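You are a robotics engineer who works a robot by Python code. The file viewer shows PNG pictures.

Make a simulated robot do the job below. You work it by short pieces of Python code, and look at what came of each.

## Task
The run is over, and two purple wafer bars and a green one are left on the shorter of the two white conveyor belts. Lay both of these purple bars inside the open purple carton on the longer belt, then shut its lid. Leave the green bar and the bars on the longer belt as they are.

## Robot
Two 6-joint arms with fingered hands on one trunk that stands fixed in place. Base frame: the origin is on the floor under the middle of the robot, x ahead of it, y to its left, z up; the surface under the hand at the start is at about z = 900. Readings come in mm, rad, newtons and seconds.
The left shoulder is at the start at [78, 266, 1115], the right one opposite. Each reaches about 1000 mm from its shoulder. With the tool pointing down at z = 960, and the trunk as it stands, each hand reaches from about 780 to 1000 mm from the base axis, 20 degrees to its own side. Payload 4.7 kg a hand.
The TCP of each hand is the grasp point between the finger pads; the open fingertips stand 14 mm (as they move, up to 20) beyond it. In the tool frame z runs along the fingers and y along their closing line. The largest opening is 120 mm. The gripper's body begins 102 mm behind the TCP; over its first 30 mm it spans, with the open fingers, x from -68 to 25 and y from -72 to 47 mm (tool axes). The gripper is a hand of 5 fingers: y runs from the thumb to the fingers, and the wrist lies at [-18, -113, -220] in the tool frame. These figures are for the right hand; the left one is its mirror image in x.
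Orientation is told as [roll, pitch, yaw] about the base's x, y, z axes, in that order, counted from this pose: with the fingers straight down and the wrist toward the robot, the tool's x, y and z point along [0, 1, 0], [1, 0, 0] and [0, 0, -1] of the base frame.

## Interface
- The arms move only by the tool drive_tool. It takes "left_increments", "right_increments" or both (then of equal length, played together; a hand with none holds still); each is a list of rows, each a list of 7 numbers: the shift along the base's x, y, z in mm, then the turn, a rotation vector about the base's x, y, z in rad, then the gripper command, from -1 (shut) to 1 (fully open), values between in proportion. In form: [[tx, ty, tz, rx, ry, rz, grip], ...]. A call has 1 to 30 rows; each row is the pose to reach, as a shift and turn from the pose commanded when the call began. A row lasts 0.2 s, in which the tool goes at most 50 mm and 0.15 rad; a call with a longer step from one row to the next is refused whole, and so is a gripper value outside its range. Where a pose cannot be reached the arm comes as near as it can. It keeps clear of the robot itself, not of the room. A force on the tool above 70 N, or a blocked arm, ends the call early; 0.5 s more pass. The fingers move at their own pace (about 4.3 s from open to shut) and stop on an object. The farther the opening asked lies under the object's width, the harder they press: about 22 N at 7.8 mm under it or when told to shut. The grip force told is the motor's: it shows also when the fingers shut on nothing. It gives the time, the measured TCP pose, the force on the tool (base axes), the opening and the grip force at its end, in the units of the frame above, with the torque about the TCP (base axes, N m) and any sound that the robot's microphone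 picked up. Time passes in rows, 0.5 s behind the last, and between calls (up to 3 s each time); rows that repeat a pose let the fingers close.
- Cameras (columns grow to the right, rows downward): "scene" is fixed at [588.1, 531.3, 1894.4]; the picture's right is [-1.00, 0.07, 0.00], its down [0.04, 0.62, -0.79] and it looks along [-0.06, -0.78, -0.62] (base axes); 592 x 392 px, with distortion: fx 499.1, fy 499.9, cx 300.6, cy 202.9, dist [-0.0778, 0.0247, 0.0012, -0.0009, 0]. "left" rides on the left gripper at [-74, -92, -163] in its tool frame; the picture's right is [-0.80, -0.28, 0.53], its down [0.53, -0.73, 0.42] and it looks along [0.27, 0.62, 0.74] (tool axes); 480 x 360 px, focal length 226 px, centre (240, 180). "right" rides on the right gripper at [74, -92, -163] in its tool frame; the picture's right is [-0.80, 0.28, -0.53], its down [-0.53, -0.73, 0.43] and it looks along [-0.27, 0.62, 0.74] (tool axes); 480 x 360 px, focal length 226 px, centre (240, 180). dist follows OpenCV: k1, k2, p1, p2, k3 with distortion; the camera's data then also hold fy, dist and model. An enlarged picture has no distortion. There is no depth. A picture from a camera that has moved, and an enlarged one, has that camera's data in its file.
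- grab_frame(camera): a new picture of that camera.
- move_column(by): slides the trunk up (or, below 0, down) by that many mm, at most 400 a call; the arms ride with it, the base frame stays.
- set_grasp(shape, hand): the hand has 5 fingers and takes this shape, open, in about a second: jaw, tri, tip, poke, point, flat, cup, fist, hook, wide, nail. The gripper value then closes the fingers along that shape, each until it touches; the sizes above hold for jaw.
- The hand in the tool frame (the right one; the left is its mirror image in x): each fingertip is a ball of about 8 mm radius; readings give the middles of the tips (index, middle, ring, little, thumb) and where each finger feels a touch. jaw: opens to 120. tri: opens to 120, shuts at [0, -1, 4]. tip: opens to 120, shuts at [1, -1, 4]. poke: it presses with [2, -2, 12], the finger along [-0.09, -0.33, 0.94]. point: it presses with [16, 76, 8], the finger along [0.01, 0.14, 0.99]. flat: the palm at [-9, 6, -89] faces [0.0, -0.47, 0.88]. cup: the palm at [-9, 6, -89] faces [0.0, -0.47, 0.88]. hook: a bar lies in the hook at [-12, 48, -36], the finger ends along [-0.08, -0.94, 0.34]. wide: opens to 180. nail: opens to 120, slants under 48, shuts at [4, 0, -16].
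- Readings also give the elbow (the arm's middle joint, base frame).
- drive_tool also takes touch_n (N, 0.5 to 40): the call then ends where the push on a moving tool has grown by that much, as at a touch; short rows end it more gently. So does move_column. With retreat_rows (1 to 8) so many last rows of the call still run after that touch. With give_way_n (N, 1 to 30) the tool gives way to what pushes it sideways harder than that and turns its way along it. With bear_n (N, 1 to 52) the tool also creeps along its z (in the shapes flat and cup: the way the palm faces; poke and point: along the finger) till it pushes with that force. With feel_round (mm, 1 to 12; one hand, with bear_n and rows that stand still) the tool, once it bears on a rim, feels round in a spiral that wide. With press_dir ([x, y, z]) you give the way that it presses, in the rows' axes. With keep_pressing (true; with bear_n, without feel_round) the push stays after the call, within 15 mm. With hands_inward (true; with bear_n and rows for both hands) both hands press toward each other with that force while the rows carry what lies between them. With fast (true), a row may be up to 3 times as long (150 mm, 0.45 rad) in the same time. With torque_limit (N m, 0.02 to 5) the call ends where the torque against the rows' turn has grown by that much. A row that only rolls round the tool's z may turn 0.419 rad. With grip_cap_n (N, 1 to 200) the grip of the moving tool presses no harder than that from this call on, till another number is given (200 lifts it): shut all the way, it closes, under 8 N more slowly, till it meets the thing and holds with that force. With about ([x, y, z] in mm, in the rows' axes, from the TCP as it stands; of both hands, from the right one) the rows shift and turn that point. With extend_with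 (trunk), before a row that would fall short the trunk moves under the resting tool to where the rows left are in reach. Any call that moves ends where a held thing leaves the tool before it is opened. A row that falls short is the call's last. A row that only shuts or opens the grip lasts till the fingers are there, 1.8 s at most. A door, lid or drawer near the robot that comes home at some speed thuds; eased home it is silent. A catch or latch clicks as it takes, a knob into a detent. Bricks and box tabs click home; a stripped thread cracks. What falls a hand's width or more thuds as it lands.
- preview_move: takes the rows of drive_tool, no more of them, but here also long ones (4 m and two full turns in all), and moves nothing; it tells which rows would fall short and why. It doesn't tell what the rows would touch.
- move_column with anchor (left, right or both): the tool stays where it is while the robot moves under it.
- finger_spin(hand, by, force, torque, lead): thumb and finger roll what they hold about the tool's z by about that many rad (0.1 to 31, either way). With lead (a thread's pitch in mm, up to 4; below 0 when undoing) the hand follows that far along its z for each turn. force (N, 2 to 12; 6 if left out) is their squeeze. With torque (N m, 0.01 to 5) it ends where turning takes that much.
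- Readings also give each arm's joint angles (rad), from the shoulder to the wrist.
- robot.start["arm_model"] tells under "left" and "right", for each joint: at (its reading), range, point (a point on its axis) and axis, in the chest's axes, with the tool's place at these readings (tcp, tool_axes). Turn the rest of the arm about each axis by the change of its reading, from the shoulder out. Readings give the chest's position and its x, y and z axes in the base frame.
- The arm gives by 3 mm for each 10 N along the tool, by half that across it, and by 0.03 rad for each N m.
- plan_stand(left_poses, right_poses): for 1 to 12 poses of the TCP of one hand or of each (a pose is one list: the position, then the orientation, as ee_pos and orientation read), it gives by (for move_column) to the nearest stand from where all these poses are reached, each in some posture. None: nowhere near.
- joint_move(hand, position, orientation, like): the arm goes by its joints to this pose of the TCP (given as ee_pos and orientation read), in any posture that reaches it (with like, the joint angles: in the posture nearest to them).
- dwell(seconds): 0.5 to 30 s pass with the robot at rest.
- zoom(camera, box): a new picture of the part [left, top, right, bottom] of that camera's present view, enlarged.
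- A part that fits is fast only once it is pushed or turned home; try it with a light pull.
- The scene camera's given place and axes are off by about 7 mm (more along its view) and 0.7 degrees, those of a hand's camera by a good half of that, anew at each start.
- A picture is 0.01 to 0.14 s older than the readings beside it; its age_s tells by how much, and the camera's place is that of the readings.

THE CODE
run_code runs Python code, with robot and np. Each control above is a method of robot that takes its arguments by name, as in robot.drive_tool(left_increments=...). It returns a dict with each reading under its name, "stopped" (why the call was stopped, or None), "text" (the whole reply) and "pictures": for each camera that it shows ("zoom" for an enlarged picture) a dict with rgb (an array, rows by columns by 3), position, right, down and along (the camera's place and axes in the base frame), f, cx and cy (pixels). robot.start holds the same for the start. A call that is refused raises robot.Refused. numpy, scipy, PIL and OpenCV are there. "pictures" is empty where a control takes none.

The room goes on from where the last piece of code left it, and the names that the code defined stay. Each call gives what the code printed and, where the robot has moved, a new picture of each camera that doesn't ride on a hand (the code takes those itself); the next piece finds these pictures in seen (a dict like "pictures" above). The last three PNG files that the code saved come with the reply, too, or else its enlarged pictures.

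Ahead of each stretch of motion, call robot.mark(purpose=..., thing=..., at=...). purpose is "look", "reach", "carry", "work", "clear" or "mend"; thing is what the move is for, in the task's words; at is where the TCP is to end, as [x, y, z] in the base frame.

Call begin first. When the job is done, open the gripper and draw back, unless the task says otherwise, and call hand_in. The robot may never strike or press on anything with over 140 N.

Request:
begin()

```text
The code runs in /workdir/runs/start0.
time: 0.0
left_ee_pos: [444.3, 406.5, 1194.4]
left_orientation: [-0.001, 0.001, 0.001]
left_contact_force: [0.3, -0.1, -0.4]
left_ft_torque: [0.0, -0.01, -0.03]
left_grip_width: 119.8
left_grasp_force: 0.1
left_shape: jaw
left_fingertips: [[-6.2, 67.7, 4.3], [13.2, 67.5, 5.5], [33.9, 68.7, 0.5], [50.4, 67.4, -21.8], [0.8, -69.1, 3.1]]
left_joint angles: [0.38, 2.368, 0.0, 2.159, 2.073, -0.937, 0.646]
left_elbow: [32.8, 564.1, 1416.0]
right_ee_pos: [341.4, -381.3, 1211.8]
right_orientation: [0.001, 0.001, 0.001]
right_contact_force: [-0.3, -0.5, 0.3]
right_ft_torque: [-0.01, 0.0, 0.03]
right_grip_width: 119.4
right_grasp_force: 0.1
right_shape: jaw
right_fingertips: [[7.1, 68.4, 3.3], [-12.5, 68.1, 4.9], [-32.8, 69.1, -0.8], [-50.6, 67.5, -21.6], [0.5, -69.5, 2.8]]
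right_joint angles: [0.979, 2.0, 0.0, 2.342, 2.049, -1.536, 0.965]
right_elbow: [63.0, -648.8, 1301.0]
trunk travel left (down, up): [-590.0, 350.0]
chest position: [1.2, 1.4, 1113.6]
chest axes: [[1.0, 0.0002, -0.0016], [-0.0002, 1.0, 0.0002], [0.0016, -0.0002, 1.0]]
at 0 s; pictures: scene
```

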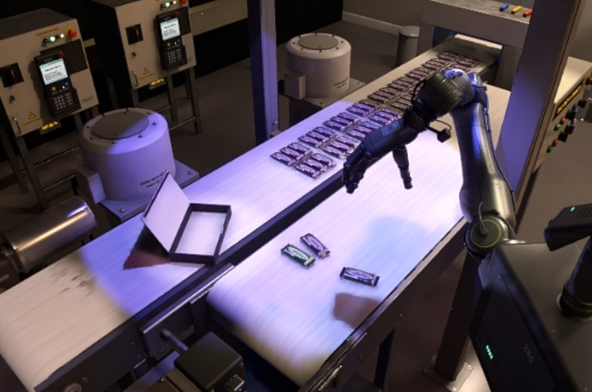

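```python
import numpy as np, cv2
from PIL import Image
print(robot.start.keys())
for k,v in robot.start.items():
    if k not in ('pictures','text'): print(k, v)
p=robot.start['pictures']['scene']
print({k:v for k,v in p.items() if k!='rgb'})
def save(p,name,scale=1):
    im=Image.fromarray(np.asarray(p['rgb']).astype(np.uint8))
    if scale!=1: im=im.resize((int(im.width*scale),int(im.height*scale)),Image.BICUBIC)
    im.save(name)
z1=robot.zoom(camera='scene',box=[120,160,260,280])
z2=robot.zoom(camera='scene',box=[265,215,395,305])
print(z1['text'])
print({k:v for k,v in z1['pictures']['zoom'].items() if k!='rgb'}, z1['pictures']['zoom']['rgb'].shape)
save(z1['pictures']['zoom'],'z1.png');save(z2['pictures']['zoom'],'z2.png')
save(p,'s.png',2)
```

```text
dict_keys(['stopped', 'text', 'time', 'left_ee_pos', 'left_orientation', 'left_contact_force', 'left_ft_torque', 'left_grip_width', 'left_grasp_force', 'left_shape', 'left_fingertips', 'left_joint angles', 'left_elbow', 'right_ee_pos', 'right_orientation', 'right_contact_force', 'right_ft_torque', 'right_grip_width', 'right_grasp_force', 'right_shape', 'right_fingertips', 'right_joint angles', 'right_elbow', 'trunk travel left (down, up)', 'chest position', 'chest axes', 'pictures', 'arm_model'])
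stopped None
time 0.0
left_ee_pos [444.3, 406.5, 1194.4]
left_orientation [-0.001, 0.001, 0.001]
left_contact_force [0.3, -0.1, -0.4]
left_ft_torque [0.0, -0.01, -0.03]
left_grip_width 119.8
left_grasp_force 0.1
left_shape jaw
left_fingertips [[-6.2, 67.7, 4.3], [13.2, 67.5, 5.5], [33.9, 68.7, 0.5], [50.4, 67.4, -21.8], [0.8, -69.1, 3.1]]
left_joint angles [0.38, 2.368, 0.0, 2.159, 2.073, -0.937, 0.646]
left_elbow [32.8, 564.1, 1416.0]
right_ee_pos [341.4, -381.3, 1211.8]
right_orientation [0.001, 0.001, 0.001]
right_contact_force [-0.3, -0.5, 0.3]
right_ft_torque [-0.01, 0.0, 0.03]
right_grip_width 119.4
right_grasp_force 0.1
right_shape jaw
right_fingertips [[7.1, 68.4, 3.3], [-12.5, 68.1, 4.9], [-32.8, 69.1, -0.8], [-50.6, 67.5, -21.6], [0.5, -69.5, 2.8]]
right_joint angles [0.979, 2.0, 0.0, 2.342, 2.049, -1.536, 0.965]
right_elbow [63.0, -648.8, 1301.0]
trunk travel left (down, up) [-590.0, 350.0]
chest position [1.2, 1.4, 1113.6]
chest axes [[1.0, 0.0002, -0.0016], [-0.0002, 1.0, 0.0002], [0.0016, -0.0002, 1.0]]
arm_model {'left': {'at': [0.38013, 2.36824, 0.0, 2.1595, 2.07397, -0.93759, 0.64507], 'range': [[-1.15192, 2.96706], [-0.40143, 2.56563], [0.0, 0.0], [0.03491, 2.51327], [-2.86234, 2.86234], [-2.00713, 2.00713], [-3.00197, 3.00197]], 'point': [[68.2, 191.5, 0.4], [76.5, 266.6, 1.9], [53.6, 357.3, 89.4], [30.4, 565.6, 304.9], [133.2, 532.1, 321.0], [326.2, 424.7, 302.6], [359.4, 424.7, 258.8]], 'axis': [[0.0005, -0.9554, -0.2953], [0.928, -0.1096, 0.356], [0.0, 0.0, 0.0], [0.3271, 0.697, -0.6382], [-0.8707, 0.4847, 0.083], [-0.4794, -0.7991, -0.3628], [-0.6035, 0.0001, 0.7973]], 'slides': [False, False, False, False, False, False, False], 'tcp': [440.1, 406.8, 82.6], 'tool_axes': [[0.0001, 1.0, -0.0001], [1.0, -0.0001, 0.0022], [0.0022, -0.0001, -1.0]]}, 'right':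 {'at': [0.97896, 2.00032, 0.0, 2.3431, 2.04989, -1.53641, 0.96464], 'range': [[-1.15192, 2.96706], [-0.40143, 2.56563], [0.0, 0.0], [0.03491, 2.51327], [-2.86234, 2.86234], [-2.00713, 2.00713], [-3.00197, 3.00197]], 'point': [[68.2, -191.1, 0.5], [86.7, -263.7, 9.9], [72.9, -382.3, 56.3], [58.7, -651.1, 190.2], [118.2, -581.3, 249.5], [223.3, -399.1, 319.5], [256.5, -399.0, 275.7]], 'axis': [[-0.0005, -0.9553, 0.2957], [-0.5566, -0.2454, -0.7937], [0.0, 0.0, 0.0], [-0.8238, 0.287, 0.4889], [0.4739, 0.8219, 0.316], [0.6559, -0.5689, 0.4961], [0.6035, 0.0004, -0.7973]], 'slides': [False, False, False, False, False, False, False], 'tcp': [337.2, -381.2, 99.5], 'tool_axes': [[-0.0009, 1.0, -0.0002], [1.0, 0.0009, 0.0021], [0.0021, -0.0002, -1.0]]}}
{'position': array([ 588.1,  531.3, 1894.4]), 'right': array([-0.9974,  0.0727,  0.    ]), 'down': array([ 0.045 ,  0.6174, -0.7854]), 'along': array([-0.0571, -0.7833, -0.619 ]), 'f': 499.1, 'cx': 300.6, 'cy': 202.9, 'fy': 499.9, 'dist': array([-0.0778,  0.0247,  0.0012, -0.0009,  0.    ]), 'model': 'radial', 'age_s': 0.027}
3.24 times; it has an f, cx and cy of its own
{'position': array([ 588.1,  531.3, 1894.4]), 'right': array([-0.9974,  0.0727,  0.    ]), 'down': array([ 0.045 ,  0.6174, -0.7854]), 'along': array([-0.0571, -0.7833, -0.619 ]), 'f': 1618.0, 'cx': 657.5, 'cy': 140.4, 'age_s': 0.027} (393, 592, 3)
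at 0 s; pictures: z1.png, z2.png, s.png
```

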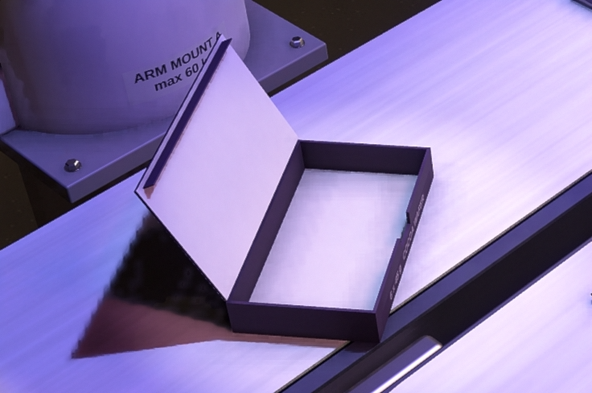

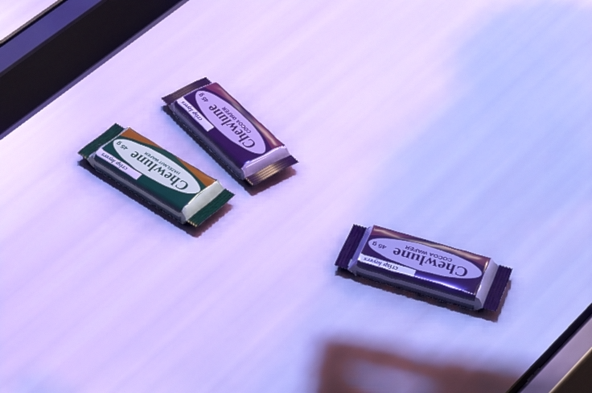

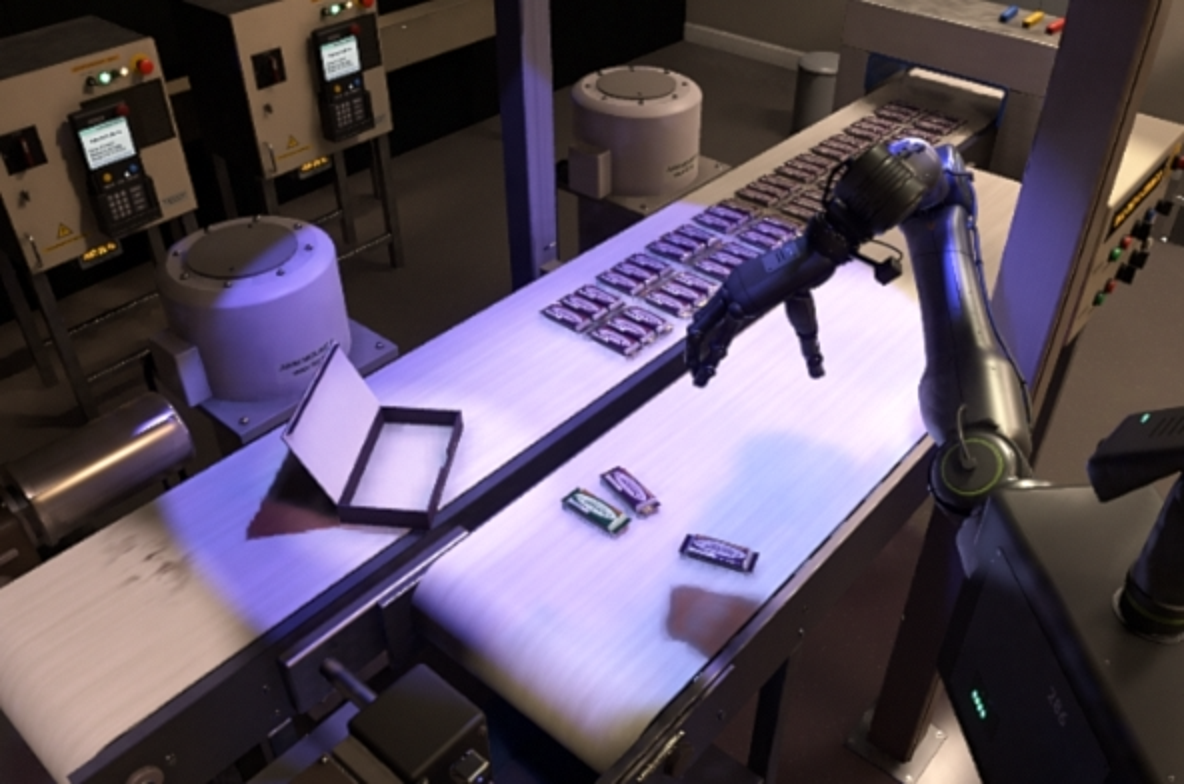

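```python
L=robot.grab_frame(camera='left')['pictures']['left']; R=robot.grab_frame(camera='right')['pictures']['right']
for q in (L,R): print({k:v for k,v in q.items() if k!='rgb'})
save(L,'L.png',2);save(R,'R.png',2)
def ray(p,u,v):
    fx=p['f'];fy=p.get('fy',fx)
    if 'dist' in p and p['dist'] is not None:
        K=np.array([[fx,0,p['cx']],[0,fy,p['cy']],[0,0,1.]])
        x,y=cv2.undistortPoints(np.array([[[u,v]]],float),K,np.array(p['dist'],float))[0,0]
    else: x=(u-p['cx'])/fx;y=(v-p['cy'])/fy
    d=np.array(p['right'])*x+np.array(p['down'])*y+np.array(p['along'])
    return np.array(p['position'],float),d/np.linalg.norm(d)
def onz(p,u,v,z):
    o,d=ray(p,u,v);return o+d*(z-o[2])/d[2]
def proj(p,P):
    P=np.array(P,float)-np.array(p['position']);z=P@np.array(p['along']);x=P@np.array(p['right'])/z;y=P@np.array(p['down'])/z
    if 'dist' in p and p['dist'] is not None:
        k1,k2,p1,p2,k3=p['dist'];r2=x*x+y*y;s=1+k1*r2+k2*r2*r2+k3*r2**3
        x,y=x*s+2*p1*x*y+p2*(r2+2*x*x),y*s+p1*(r2+2*y*y)+2*p2*x*y
    return np.array([p['f']*x+p['cx'],p.get('fy',p['f'])*y+p['cy']])
np.set_printoptions(precision=1,suppress=True)
Z1=z1['pictures']['zoom'];Z2=z2['pictures']['zoom']
for n,uv in dict(A=(232,333),B=(379,343),fl=(307,170),fr=(416,176)).items(): print(n,onz(Z1,*uv,900))
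for n,uv in dict(p1=(229,130),g=(155,173),p2=(424,268)).items(): print(n,onz(Z2,*uv,910))
```

```text
{'position': array([ 352.3,  332.2, 1359.2]), 'right': array([-0.2783, -0.8035, -0.5263]), 'down': array([-0.7327,  0.5319, -0.4246]), 'along': array([ 0.6211,  0.2674, -0.7367]), 'f': 226.0, 'cx': 240.0, 'cy': 180.0, 'age_s': 0.044}
{'position': array([ 250.8, -307.8, 1373.4]), 'right': array([ 0.2801, -0.8037,  0.5251]), 'down': array([-0.7322, -0.5327, -0.4245]), 'along': array([ 0.6209, -0.2655, -0.7376]), 'f': 226.0, 'cx': 240.0, 'cy': 180.0, 'age_s': 0.036}
A [ 882. -486.  900.]
B [ 754.7 -464.7  900. ]
fl [ 839.  -705.5  900. ]
fr [ 733.1 -688.6  900. ]
p1 [ 470.6 -516.3  910. ]
g [ 522.3 -479.3  910. ]
p2 [ 362.2 -383.6  910. ]
at 0 s; pictures: L.png, R.png
```

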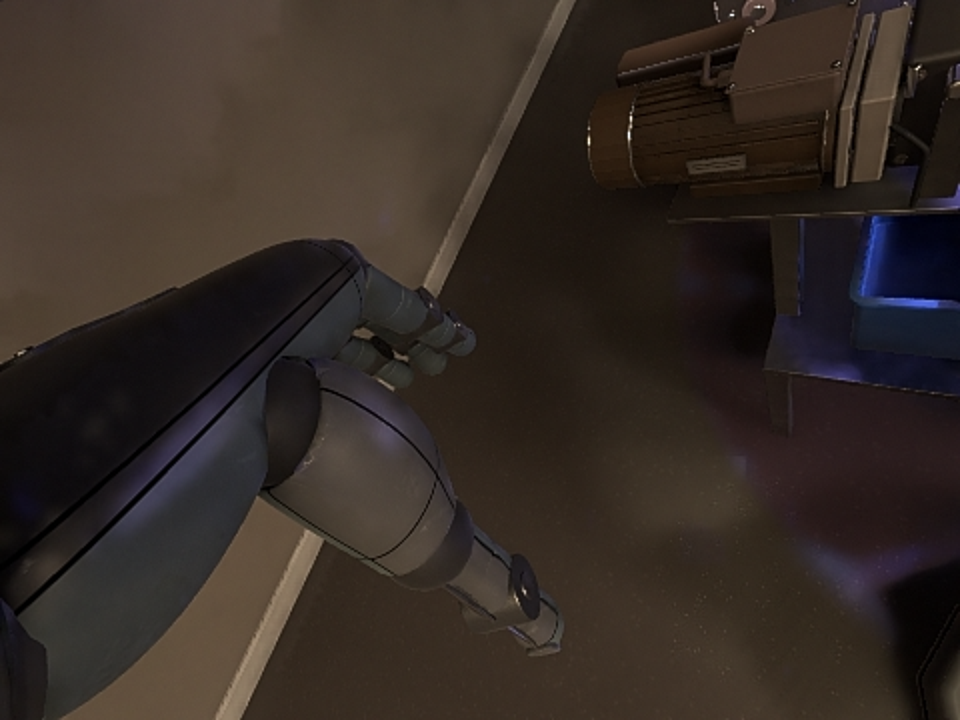

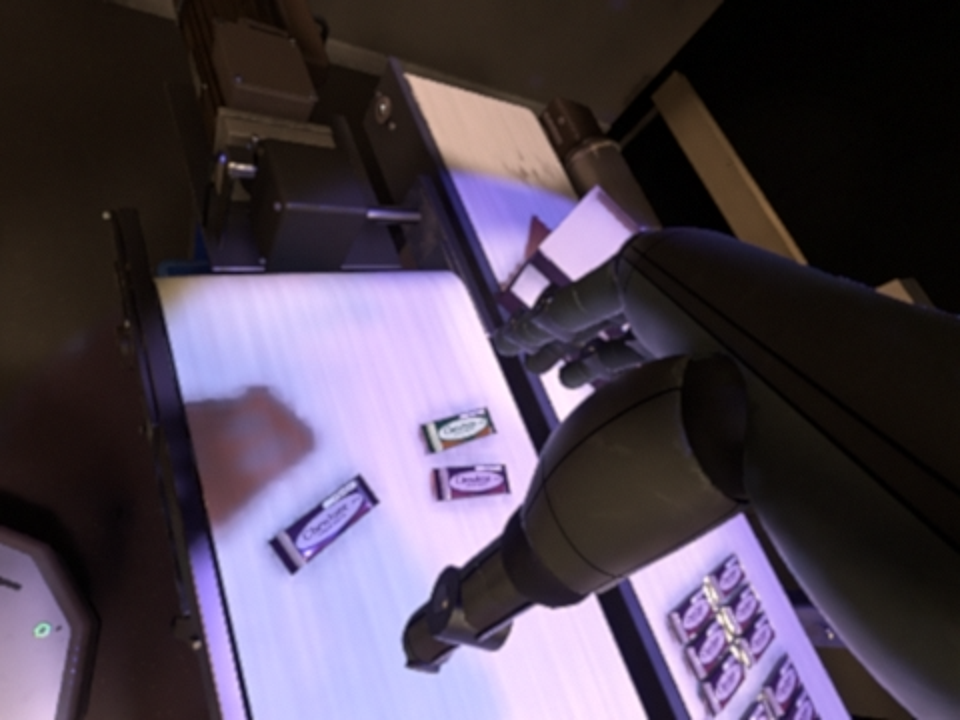

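```python
def zoom(cam,box):
    return robot.zoom(camera=cam,box=[float(b) for b in box])['pictures']['zoom']
RA=zoom('right',[125,225,205,295]); RB=zoom('right',[195,195,275,260]); RC=zoom('right',[240,85,340,165])
for n,q in dict(RA=RA,RB=RB,RC=RC).items(): save(q,n+'.png',2); print(q['rgb'].shape,q['f'])
```

```text
(360, 480, 3) 1162.5
(360, 480, 3) 1251.9
(360, 480, 3) 1017.2
at 0 s; pictures: RA.png, RB.png, RC.png
```

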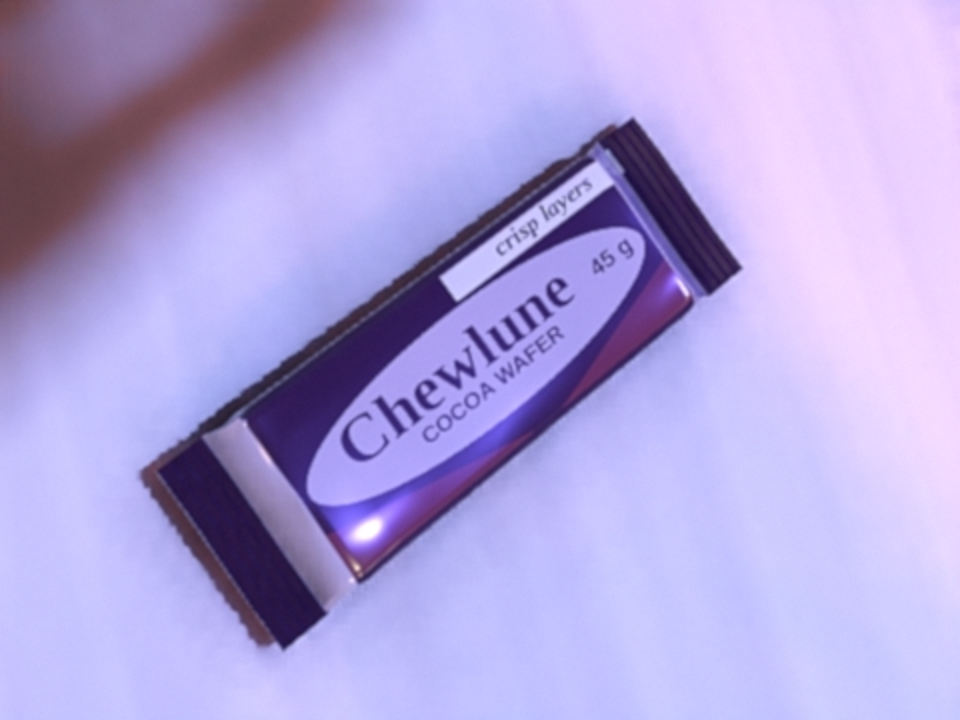

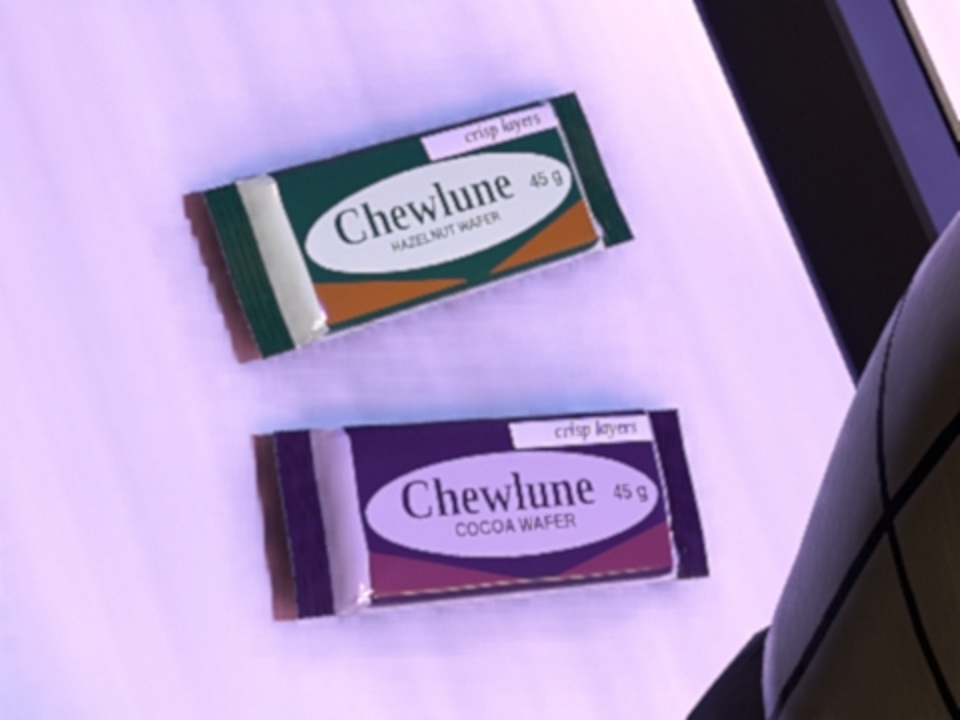

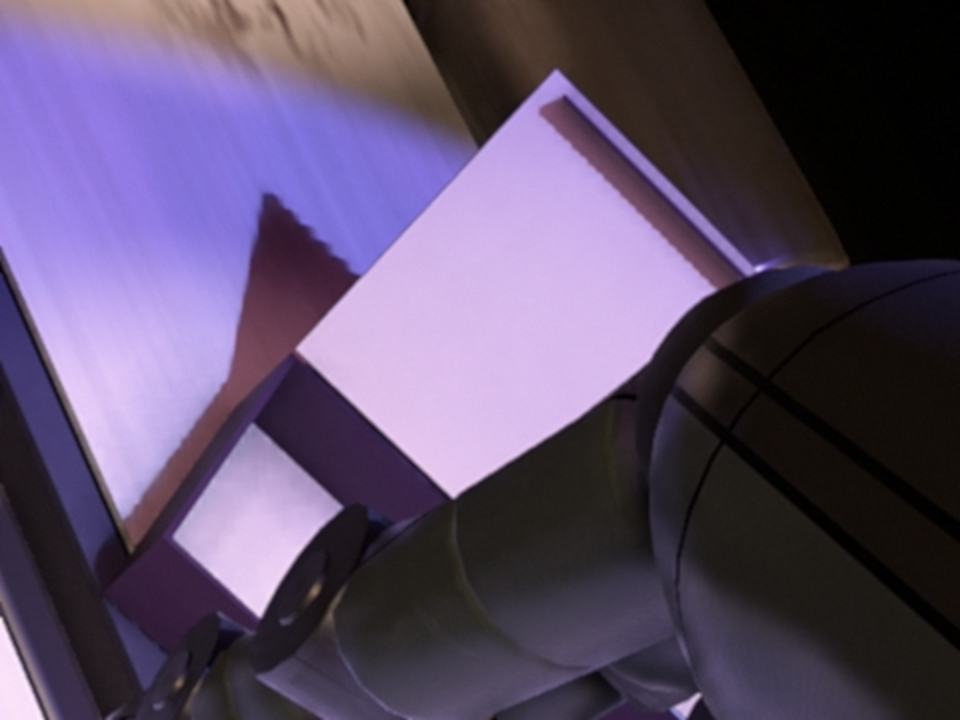

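```python
SA=zoom('scene',[310,245,409,310]); SB=zoom('scene',[256,218,355,283]); SC=zoom('scene',[130,168,250,272])
for n,q in dict(SA=SA,SB=SB,SC=SC).items(): save(q,n+'.png',2); print(q['rgb'].shape,q['f'])
```

```text
(393, 592, 3) 2962.2
(393, 592, 3) 2977.6
(393, 592, 3) 1870.1
at 0 s; pictures: SA.png, SB.png, SC.png
```

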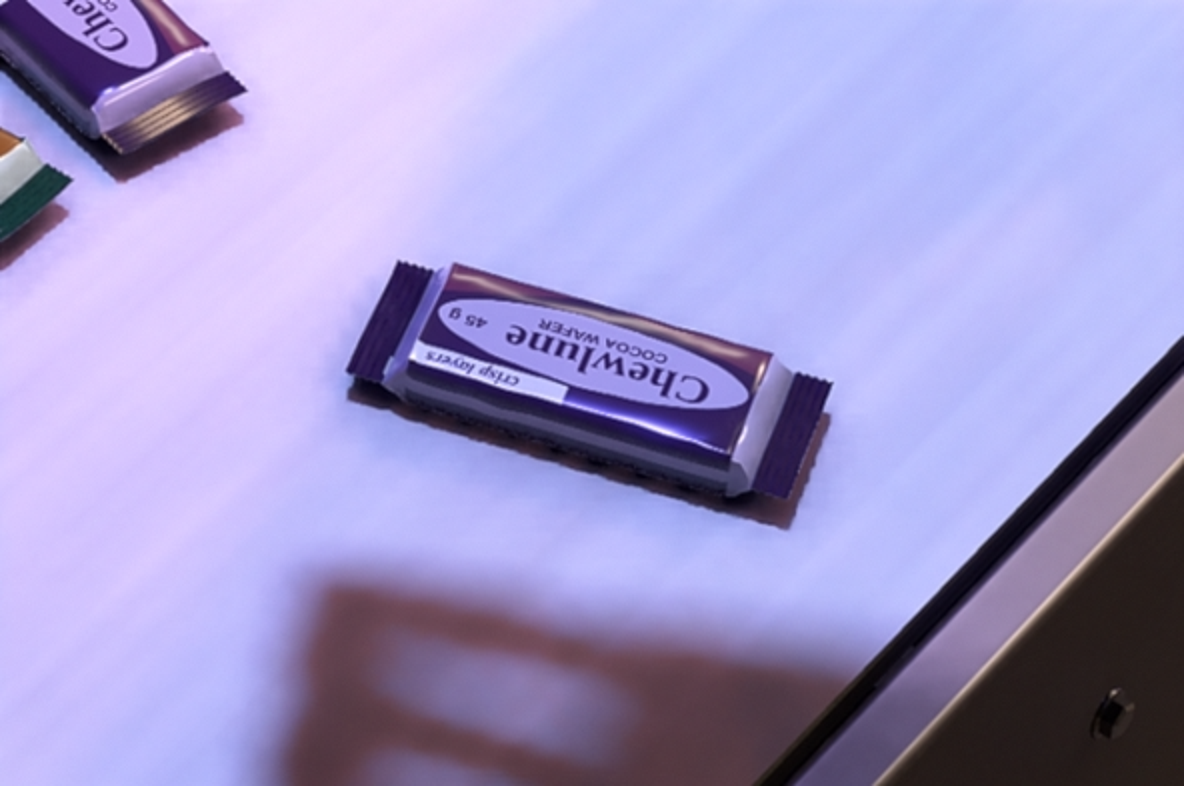

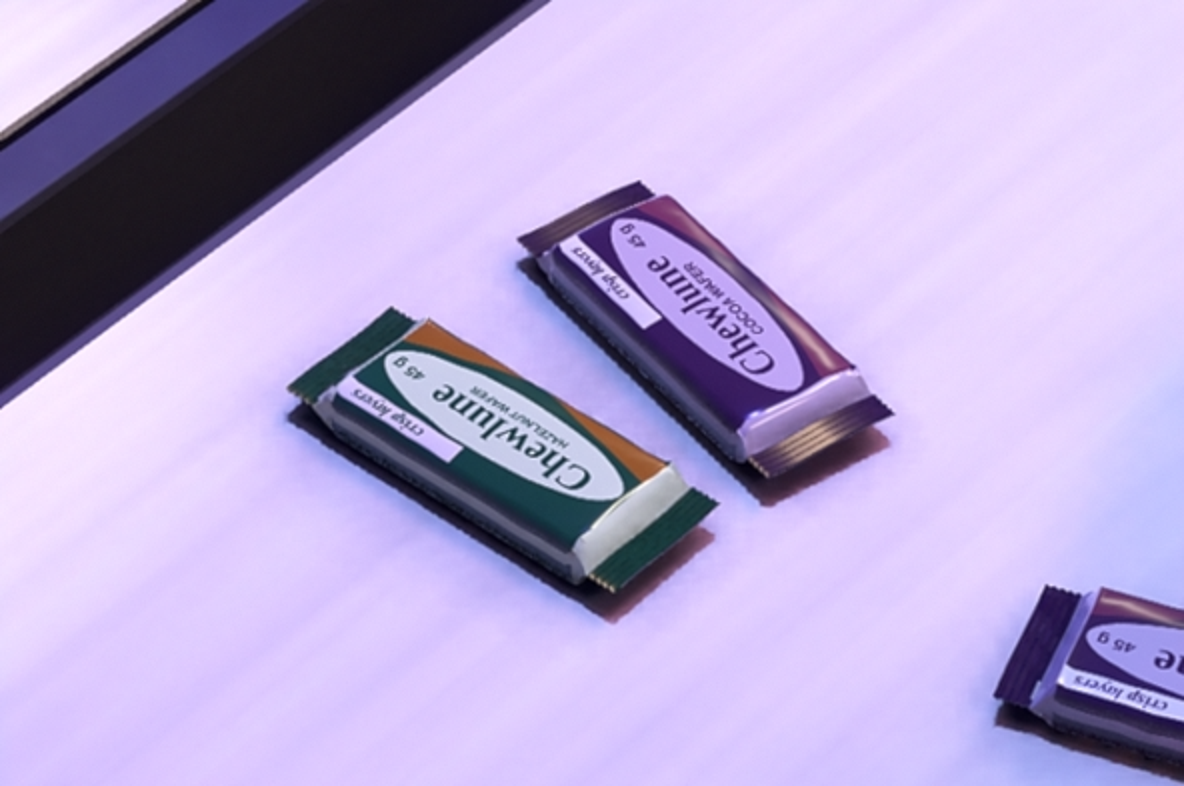

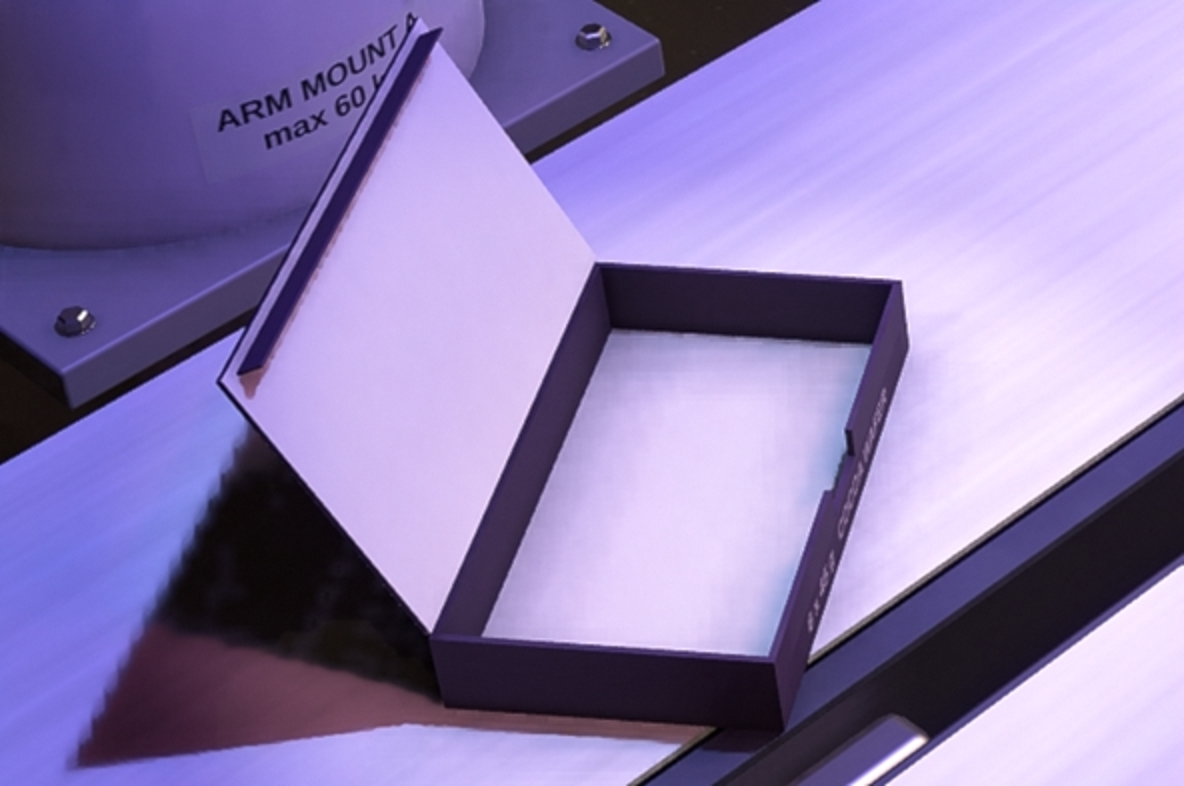

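```python
def h(uv,s=2): return ((uv[0]+.5)/s-.5,(uv[1]+.5)/s-.5)
def tri(*obs):
    A=np.zeros((3,3));b=np.zeros(3);rs=[]
    for p,uv in obs:
        o,d=ray(p,*uv);M=np.eye(3)-np.outer(d,d);A+=M;b+=M@o;rs.append((o,M))
    X=np.linalg.solve(A,b);return X,[round(float(np.linalg.norm(M@(X-o))),1) for o,M in rs]
pts=dict(A=(SA,RA,[(347,372),(397,261),(787,498),(833,382)],[(634,118),(742,268),(156,468),(283,650)]),
B=(SB,RB,[(517,239),(640,180),(770,478),(895,413)],[(677,408),(709,576),(273,432),(297,619)]),
G=(SB,RB,[(287,388),(391,306),(614,592),(719,503)],[(574,92),(634,238),(202,191),(263,358)]),
Atop=(SA,RA,[(562,402),(568,385),(454,264),(773,353)],[(440,277),(456,302),(693,298),(360,578)]),
Btop=(SB,RB,[(645,329),(663,319)],[(510,423),(515,448)]),
C=(SC,RC,[(220,381),(432,635),(774,659)],[(557,69),(296,349),(172,538)]))
T={}
for n,(s,r,a,b) in pts.items():
    T[n]=[]
    for u,v in zip(a,b):
        X,e=tri((s,h(u)),(r,h(v)));T[n].append(X);print(n,X,e)
    T[n]=np.array(T[n])
for n in 'ABG':
    X=T[n];ax=(X[0]+X[1]-X[2]-X[3])/2;print(n,X.mean(0),np.linalg.norm(ax),np.degrees(np.arctan2(ax[1],ax[0])),np.linalg.norm(X[0]-X[1]),np.linalg.norm(X[2]-X[3]))
```

```text
A [ 419.1 -392.8  910.5] [3.3, 3.3]
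A [ 402.8 -426.2  910.8] [3.0, 3.0]
A [ 327.  -346.6  910.7] [2.5, 2.5]
A [ 309.9 -380.5  910.6] [2.6, 2.6]
B [ 515.2 -551.4  913.8] [3.7, 3.7]
B [ 483.2 -570.6  913.7] [3.5, 3.5]
B [ 462.3 -463.9  913.2] [3.4, 3.4]
B [ 430.4 -483.2  913.2] [3.2, 3.2]
G [ 573.5 -501.9  914.6] [3.7, 3.7]
G [ 547.3 -527.9  915.2] [3.6, 3.6]
G [ 501.7 -429.5  913.3] [3.3, 3.3]
G [ 475.1 -455.7  914.1] [3.4, 3.4]
Atop [ 373.6 -372.8  917.8] [2.8, 2.8]
Atop [ 371.2 -377.7  917.6] [2.5, 2.5]
Atop [ 391.1 -418.1  917.2] [3.0, 3.0]
Atop [ 323.5 -385.5  916.2] [2.9, 2.9]
Btop [ 487.6 -510.5  919.7] [3.7, 3.7]
Btop [ 483.  -513.4  920. ] [3.7, 3.7]
C [ 934.2 -492.7 1063.2] [4.4, 4.4]
C [ 879.9 -483.5  946.8] [4.8, 4.8]
C [ 755.5 -464.8  943.9] [4.8, 4.8]
A [ 364.7 -386.5  910.7] 103.29062930318571 -26.440156195783974 37.1969994418728 38.01499093883452
B [ 472.8 -517.3  913.5] 102.16294462783367 -58.84952005572963 37.33975897097299 37.27792675130973
G [ 524.4 -478.8  914.3] 102.04352382313157 -45.13034390881679 36.94152683834783 37.347525849426304
at 0 s; pictures: none, as the robot has not moved
```

```python
from scipy.spatial.transform import Rotation as Rot
from scipy.optimize import least_squares
R0=np.array([[0,1,0],[1,0,0],[0,0,-1.]]).T
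def Rof(rpy): return Rot.from_euler('xyz',rpy).as_matrix()@R0
def rpyof(Rm): return Rot.from_matrix(Rm@R0.T).as_euler('xyz')
AM=robot.start['arm_model']['right']
at=np.array(AM['at']);rng=np.array(AM['range']);PT=np.array(AM['point']);AX=np.array(AM['axis'])
chest0=np.array(robot.start['chest position']);CA=np.array(robot.start['chest axes']).T
def fk(q,dz=0,full=False):
    Rm=np.eye(3);t=np.zeros(3);P=[]
    for i in range(7):
        P.append(Rm@PT[i]+t)
        if i==2: continue
        a=AX[i]/np.linalg.norm(AX[i]);Ri=Rot.from_rotvec(a*(q[i]-at[i])).as_matrix()
        t=t+Rm@(PT[i]-Ri@PT[i]);Rm=Rm@Ri
    c=chest0+[0,0,dz]
    p=CA@(Rm@np.array(AM['tcp'])+t)+c;Rt=CA@Rm@np.array(AM['tool_axes']).T
    if full: return p,Rt,[CA@x+c for x in P]
    return p,Rt
idx=[0,1,3,4,5,6]
def ik(p,Rt,dz=0,q0=None):
    q0=np.array(at if q0 is None else q0,float)
    def f(x):
        q=np.zeros(7);q[idx]=x;pp,RR=fk(q,dz);return np.r_[pp-p,200*Rot.from_matrix(RR@Rt.T).as_rotvec()]
    s=least_squares(f,np.clip(q0[idx],rng[idx,0]+1e-3,rng[idx,1]-1e-3),bounds=(rng[idx,0],rng[idx,1]),max_nfev=60)
    q=np.zeros(7);q[idx]=s.x;return q,np.linalg.norm(s.fun)
print(fk(at,full=True))
d=np.radians
np.set_printoptions(precision=2,suppress=True)
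for dz in (0,100,200,300):
    print('dz',dz)
    for n,p_,y in [('A',[365,-386,908],63.6),('A2',[365,-386,908],-116.4),('B',[473,-517,908],31),('C1',[810,-530,912],-8.6),('C2',[793,-640,912],-8.6),('C1',[810,-530,912],-40),('C2',[793,-640,912],-40),('C1',[810,-530,912],81),('C1',[810,-530,912],-99),('C2',[800,-600,912],-99)]:
        q,e=ik(np.array(p_),Rof([0,0,d(y)]),dz);print(n,y,q,round(e,1),fk(q,dz,True)[2][3])
s0=robot.start
Rr=Rof(s0['right_orientation']);tips=np.array(s0['right_fingertips'])@Rr.T+s0['right_ee_pos']
SH=zoom('scene',[332,135,431,200])
from PIL import ImageDraw
def overlay(p,P,name,s=2,r=None,lines=None):
    im=Image.fromarray(np.asarray(p['rgb']).astype(np.uint8));im=im.resize((im.width*s,im.height*s),Image.BICUBIC);D=ImageDraw.Draw(im)
    for X in P:
        u=(proj(p,X)+.5)*s-.5;rr=3 if r is None else r*p['f']*s/((np.array(X)-p['position'])@p['along'])
        D.ellipse([u[0]-rr,u[1]-rr,u[0]+rr,u[1]+rr],outline=(255,0,0))
    for ln in (lines or []):
        D.line([tuple((proj(p,X)+.5)*s-.5) for X in ln],fill=(0,255,0))
    im.save(name)
overlay(SH,tips,'SH.png',r=8)
RH=zoom('right',[235,145,315,205]);overlay(RH,tips,'RH.png',r=8)
RT=zoom('right',[180,280,260,340]);overlay(RT,tips,'RT.png',r=8)
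```

```text
(array([ 338.6, -379.8, 1212.5]), array([[-0.,  1.,  0.],
       [ 1.,  0.,  0.],
       [ 0.,  0., -1.]]), [array([  69.4, -189.7, 1114. ]), array([  88. , -262.3, 1123.3]), array([  74.3, -380.9, 1169.7]), array([  60.3, -649.7, 1303.6]), array([ 119.9, -579.9, 1362.8]), array([ 225.1, -397.7, 1432.7]), array([ 258.2, -397.6, 1388.8])])
dz 0
A 63.6 [-0.23  1.92  0.    2.36  2.07 -0.63 -0.63] 10.4 [ 100.81 -668.52 1253.17]
A2 -116.4 [-0.39  2.57  0.    2.51  1.78 -0.84  2.94] 87.9 [ 195.22 -506.96 1442.09]
B 31 [-0.29  1.92  0.    2.02  1.99 -0.55 -0.32] 5.8 [ 100.37 -668.9  1251.81]
C1 -8.6 [ 0.9   0.76  0.    1.18  0.6  -1.5   0.12] 0.0 [ 407.69 -506.53  976.9 ]
C2 -8.6 [ 0.92  0.9   0.    0.94  0.74 -1.37 -0.08] 0.0 [ 386.79 -548.71 1013.87]
C1 -40 [ 0.94  0.66  0.    1.21  0.19 -1.67  0.6 ] 0.0 [ 428.91 -468.58  966.71]
C2 -40 [ 0.92  0.82  0.    1.05  0.34 -1.52  0.5 ] 0.0 [ 402.08 -523.95  996.12]
C1 81 [ 1.34  0.77  0.    0.17  0.99 -1.69 -1.78] 37.4 [ 468.25 -463.03 1134.82]
C1 -99 [ 1.23  0.51  0.    0.64 -0.3  -1.89  1.42] 0.0 [ 494.91 -378.55 1050.86]
C2 -99 [ 1.24  0.6   0.    0.53 -0.26 -1.78  1.37] 0.0 [ 487.   -411.77 1069.86]
dz 100
A 63.6 [-0.17  1.39  0.    2.35  1.61 -0.99 -0.48] 0.0 [  63.58 -685.51 1132.9 ]
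A2 -116.4 [ 0.05  1.24  0.    2.51  1.37 -2.01  2.93] 114.2 [ 114.53 -668.92 1078.19]
B 31 [-0.14  1.44  0.    2.02  1.5  -0.87 -0.18] 0.0 [  73.54 -689.14 1154.68]
C1 -8.6 [ 0.79  0.7   0.    1.14  0.56 -1.34  0.09] 0.0 [ 387.27 -496.27 1025.59]
C2 -8.6 [ 0.81  0.84  0.    0.9   0.73 -1.21 -0.11] 0.0 [ 373.9  -539.15 1065.32]
C1 -40 [ 0.82  0.6   0.    1.17  0.15 -1.51  0.63] 0.0 [ 406.07 -458.87 1014.64]
C2 -40 [ 0.81  0.76  0.    1.01  0.31 -1.36  0.52] 0.0 [ 385.55 -514.26 1046.3 ]
C1 81 [ 1.21  0.73  0.    0.17  1.03 -1.57 -1.85] 40.9 [ 465.76 -461.19 1179.37]
C1 -99 [ 1.14  0.47  0.    0.55 -0.28 -1.74  1.52] 0.0 [ 486.3  -371.71 1108.25]
C2 -99 [ 1.17  0.55  0.    0.41 -0.25 -1.61  1.47] 0.0 [ 483.03 -402.83 1132.88]
dz 200
A 63.6 [-0.2   1.02  0.    2.24  1.39 -1.21 -0.64] 0.0 [  33.51 -628.73 1090.45]
A2 -116.4 [-0.16  0.88  0.    2.44  0.8  -2.01  2.54] 120.6 [  39.92 -593.77 1040.93]
B 31 [-0.12  1.13  0.    1.92  1.31 -0.98 -0.32] 0.0 [  63.21 -652.7  1132.  ]
C1 -8.6 [ 0.72  0.62  0.    1.01  0.52 -1.14  0.04] 0.0 [ 374.9  -477.09 1088.45]
C2 -8.6 [ 0.77  0.76  0.    0.73  0.73 -1.01 -0.21] 0.0 [ 374.31 -518.05 1133.43]
C1 -40 [ 0.74  0.53  0.    1.05  0.09 -1.31  0.66] 0.0 [ 389.91 -441.41 1077.74]
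C2 -40 [ 0.75  0.68  0.    0.86  0.26 -1.15  0.53] 0.0 [ 379.23 -494.49 1111.75]
C1 81 [ 1.1   0.67  0.    0.17  1.06 -1.42 -1.93] 52.1 [ 457.54 -455.87 1225.27]
C1 -99 [ 1.18  0.42  0.    0.17 -0.31 -1.41  1.66] 3.8 [ 494.93 -347.8  1217.68]
C2 -99 [ 1.15  0.51  0.    0.17 -0.27 -1.33  1.59] 9.1 [ 484.64 -386.33 1217.58]
dz 300
A 63.6 [-0.23  0.76  0.    2.05  1.25 -1.28 -0.89] 0.0 [   9.65 -558.98 1107.93]
A2 -116.4 [-0.1  -0.11  0.    2.14 -0.92 -2.01  1.53] 34.8 [  61.82 -219.66  988.26]
B 31 [-0.12  0.9   0.    1.75  1.2  -0.99 -0.52] 0.0 [  58.01 -600.61 1148.06]
C1 -8.6 [ 0.72  0.55  0.    0.74  0.52 -0.89 -0.07] 0.0 [ 380.04 -450.45 1172.43]
C2 -8.6 [ 0.91  0.67  0.    0.17  0.89 -0.67 -0.57] 2.5 [ 420.82 -475.27 1258.51]
C1 -40 [ 0.73  0.47  0.    0.8   0.03 -1.04  0.68] 0.0 [ 389.68 -417.75 1161.76]
C2 -40 [ 0.79  0.61  0.    0.52  0.21 -0.84  0.5 ] 0.0 [ 397.94 -463.51 1206.85]
C1 81 [ 0.98  0.61  0.    0.17  1.09 -1.25 -2.  ] 71.2 [ 444.16 -446.81 1273.44]
C1 -99 [ 1.06  0.38  0.    0.17 -0.32 -1.23  1.75] 25.2 [ 476.13 -346.84 1262.87]
C2 -99 [ 1.03  0.46  0.    0.17 -0.28 -1.16  1.69] 30.8 [ 465.92 -383.97 1262.66]
at 0 s; pictures: SH.png, RH.png, RT.png
```

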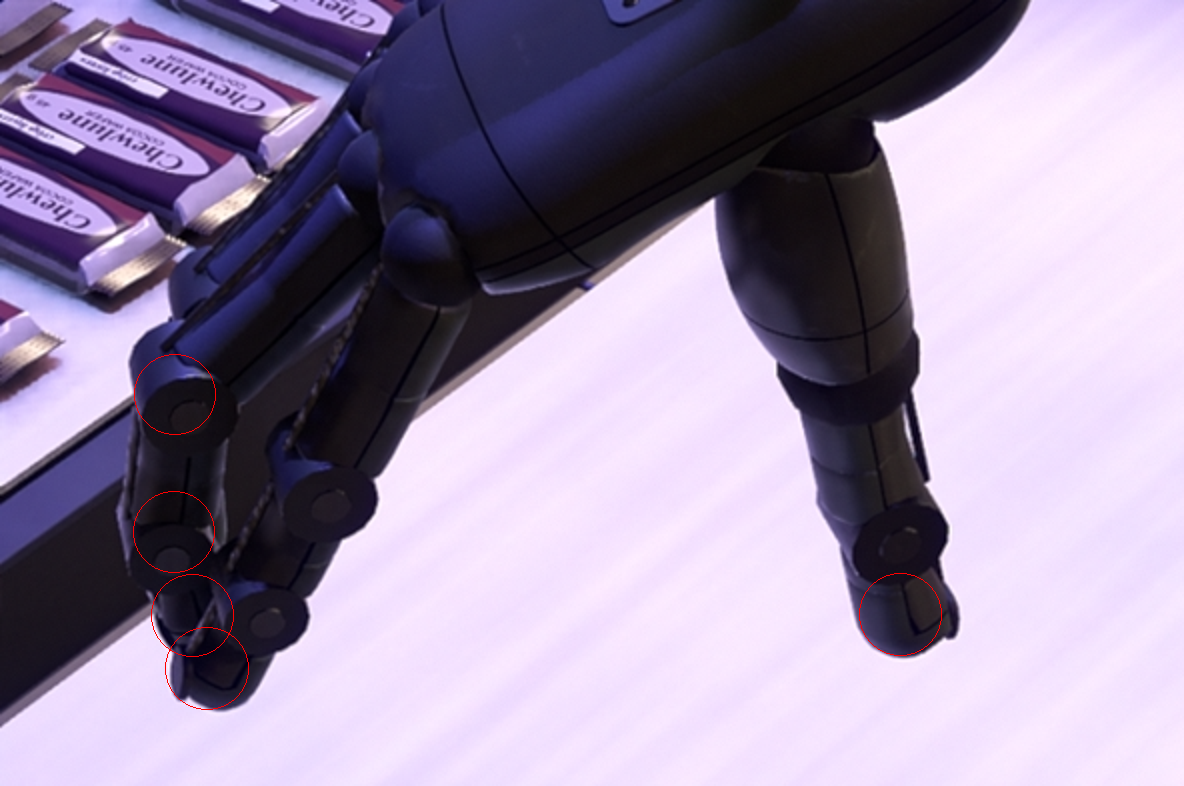

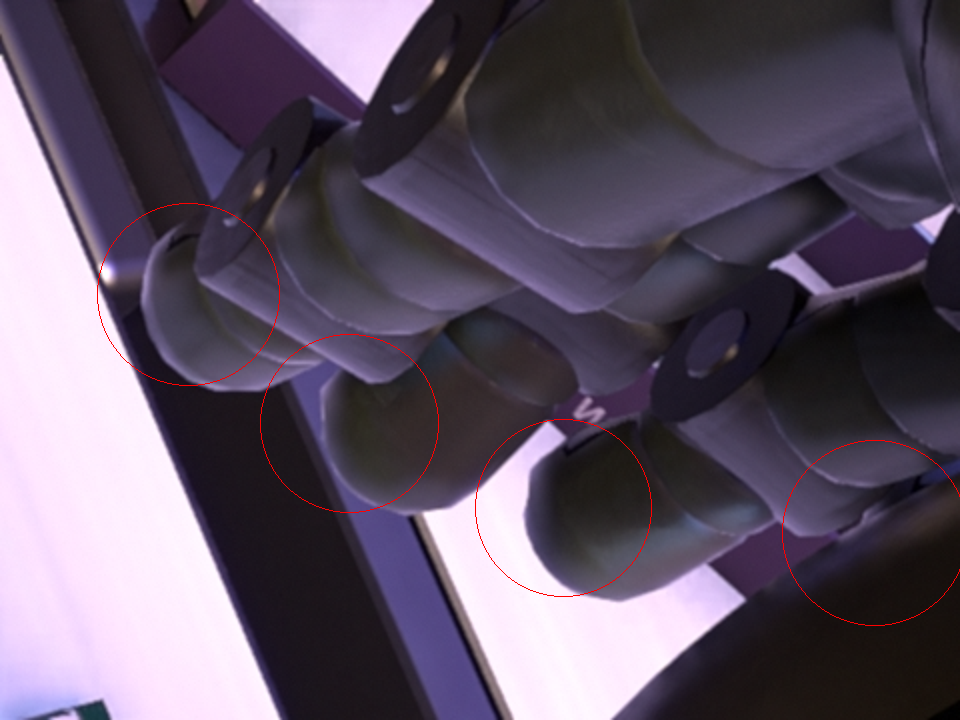

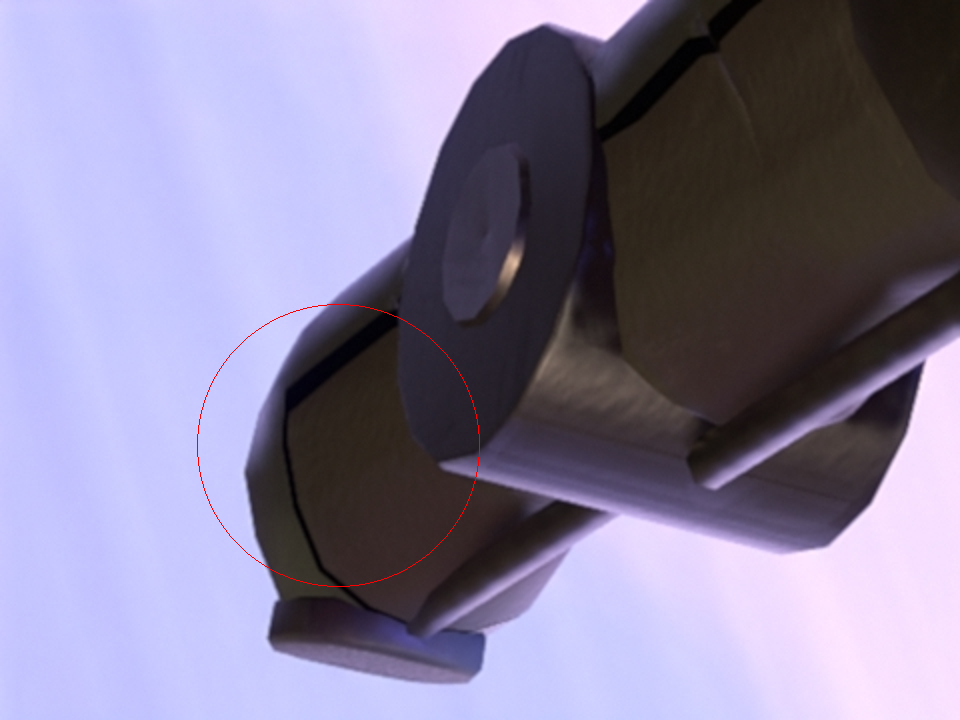

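```python
def corr(p,c,tool=None):
    q=dict(p)
    if tool is None: dR=Rot.from_rotvec(c[3:]).as_matrix();dt=c[:3]
    else: dR=Rot.from_rotvec(tool@c[3:]).as_matrix();dt=tool@c[:3]
    q['position']=np.array(p['position'])+dt
    for k in ('right','down','along'): q[k]=dR@np.array(p[k])
    return q
def camR(p): return np.array([p['right'],p['down'],p['along']]).T
def isscene(p): return abs(p['position'][2]-1894.4)<.1
names=['s%d'%i for i in range(6)]+['h%d'%i for i in range(6)]
P0=dict({n:0. for n in names},Ax=365,Ay=-386,Aa=d(-26),Bx=473,By=-517,Ba=d(-59),Gx=524,Gy=-479,Ga=d(-45),zf=908,bl=102,bw=37,
 Cx=880,Cy=-483,Ca=d(-8.6),Cz=905,Ch=36,Cw=126,Cl=225,La=d(115),Ll=128)
def barpt(P,n,i):
    a=P[n+'a'];u=np.array([np.cos(a),np.sin(a),0]);v=np.array([-np.sin(a),np.cos(a),0])
    su,sv=[(1,1),(1,-1),(-1,1),(-1,-1)][i]
    return np.array([P[n+'x'],P[n+'y'],P['zf']])+su*u*P['bl']/2+sv*v*P['bw']/2
def boxpt(P,f,l,z):
    # f mm from hinge wall toward the front, l mm from the near(+y) end, z above the bottom
    a=P['Ca'];u=np.array([np.cos(a),np.sin(a),0]);v=np.array([-np.sin(a),np.cos(a),0])
    return np.array([P['Cx'],P['Cy'],P['Cz']+z])-u*f-v*l
def bx(i,j,k): return lambda P: boxpt(P,i*P['Cw'],j*P['Cl'],k*P['Ch'])
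def lid(j): return lambda P: boxpt(P,P['Ll']*np.cos(P['La']),j*P['Cl'],P['Ch']+P['Ll']*np.sin(P['La']))
OBS=[]
for n in 'ABG':
    s,r,a,b=pts[n]
    for i in range(4):
        fn=lambda P,n=n,i=i: barpt(P,n,i)
        OBS+=[(s,h(a[i]),fn,1),(r,h(b[i]),fn,1)]
for uv,fn in [((431,635),bx(0,0,1)),((774,659),bx(1,0,1)),((902,281),bx(1,1,1)),((596,262),bx(0,1,1)),((444,706),bx(0,0,0)),((783,731),bx(1,0,0)),((909,346),bx(1,1,0)),((221,381),lid(0)),((419,17),lid(1))]: OBS.append((SC,h(uv),fn,1))
for uv,fn in [((296,349),bx(0,0,1)),((168,536),bx(1,0,1)),((106,594),bx(1,0,0)),((557,69),lid(0))]: OBS.append((RC,h(uv),fn,1.5))
OBS.append((RH,h((160,71)),bx(1,0,0),1.5))
for p_,uv,i,sg in [(SH,(216,668),0,4),(SH,(903,612),4,4),(RH,(235,303),0,7),(RH,(410,428),1,7),(RH,(612,515),2,7),(RT,(410,480),4,12)]:
    OBS.append((p_,h(uv),lambda P,X=tips[i].copy(): X,sg))
def cc(p,P):
    return corr(p,np.array([P['s%d'%i] for i in range(6)])) if isscene(p) else corr(p,np.array([P['h%d'%i] for i in range(6)]),camR(p))
def fit(P0,OBS,verbose=True):
    K=list(P0)
    def f(x):
        P=dict(zip(K,x));r=[]
        for p,uv,fn,sg in OBS: r+=list((proj(cc(p,P),fn(P))-uv)/sg)
        r+=list(x[:3]/5)+list(x[3:6]/d(.5))+list(x[6:9]/3)+list(x[9:12]/d(.3))
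        return np.array(r)
    s=least_squares(f,np.array([P0[k] for k in K],float),x_scale='jac')
    sd=np.sqrt(np.diag(np.linalg.pinv(s.jac.T@s.jac)))
    if verbose:
        print('; '.join('%s %.3f±%.3f'%(k,v,e) for k,v,e in zip(K,s.x,sd)));print(s.fun)
    return dict(zip(K,s.x))
P=fit(P0,OBS)
print([bx(i,j,1)(P) for i in (0,1) for j in (0,1)],lid(0)(P),lid(1)(P))
```

```text
s0 -0.548±3.824; s1 1.270±4.156; s2 1.352±3.876; s3 -0.000±0.003; s4 -0.002±0.003; s5 0.001±0.003; h0 -3.176±0.966; h1 -1.520±0.995; h2 1.990±1.268; h3 -0.004±0.003; h4 -0.005±0.003; h5 0.001±0.003; Ax 364.738±1.092; Ay -382.930±1.419; Aa -0.462±0.005; Bx 472.838±1.381; By -514.592±1.953; Ba -1.028±0.005; Gx 524.580±1.521; Gy -476.624±1.854; Ga -0.789±0.005; zf 912.422±2.361; bl 102.601±0.547; bw 37.269±0.256; Cx 882.639±3.018; Cy -483.642±2.615; Ca -0.171±0.004; Cz 904.724±2.621; Ch 36.229±0.694; Cw 128.548±0.854; Cl 223.256±1.474; La 2.002±0.008; Ll 129.846±0.930
[ 0.06 -1.51 -0.89 -1.12  1.22 -0.84 -0.25 -0.2   0.14 -0.05  0.32  0.68
 -0.55  0.55  0.08 -0.55  0.23 -0.57  0.05 -0.33  0.21 -0.34  0.63 -0.38
 -0.26  0.35 -0.38  0.1   0.09  0.77  0.1   0.36 -0.44  0.18  0.18 -0.33
  0.08  0.83 -0.01  0.73 -0.05 -0.1   0.35  0.19 -0.63  0.9  -0.03  0.79
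 -0.82  0.35 -0.21  0.26 -0.26 -0.78 -0.36 -0.59  0.8   0.06  0.68 -0.48
  0.1   0.78 -0.11 -0.53  0.04  0.41 -0.4   0.83 -0.69 -0.12 -0.11 -0.49
  0.2   0.45  0.24 -0.37 -0.38  0.21  0.37  0.39  0.33 -0.22 -0.6   0.11
  0.37 -0.05 -0.15 -0.05 -0.11  0.25  0.27 -0.01 -0.22  0.09 -1.06 -0.51
  0.66 -0.77 -0.97  0.17]
[array([ 882.64, -483.64,  940.95]), array([ 844.69, -703.65,  940.95]), array([ 755.96, -461.79,  940.95]), array([ 718.02, -681.8 ,  940.95])] [ 936.16 -492.87 1058.89] [ 898.22 -712.88 1058.89]
at 0 s; pictures: none, as the robot has not moved
```

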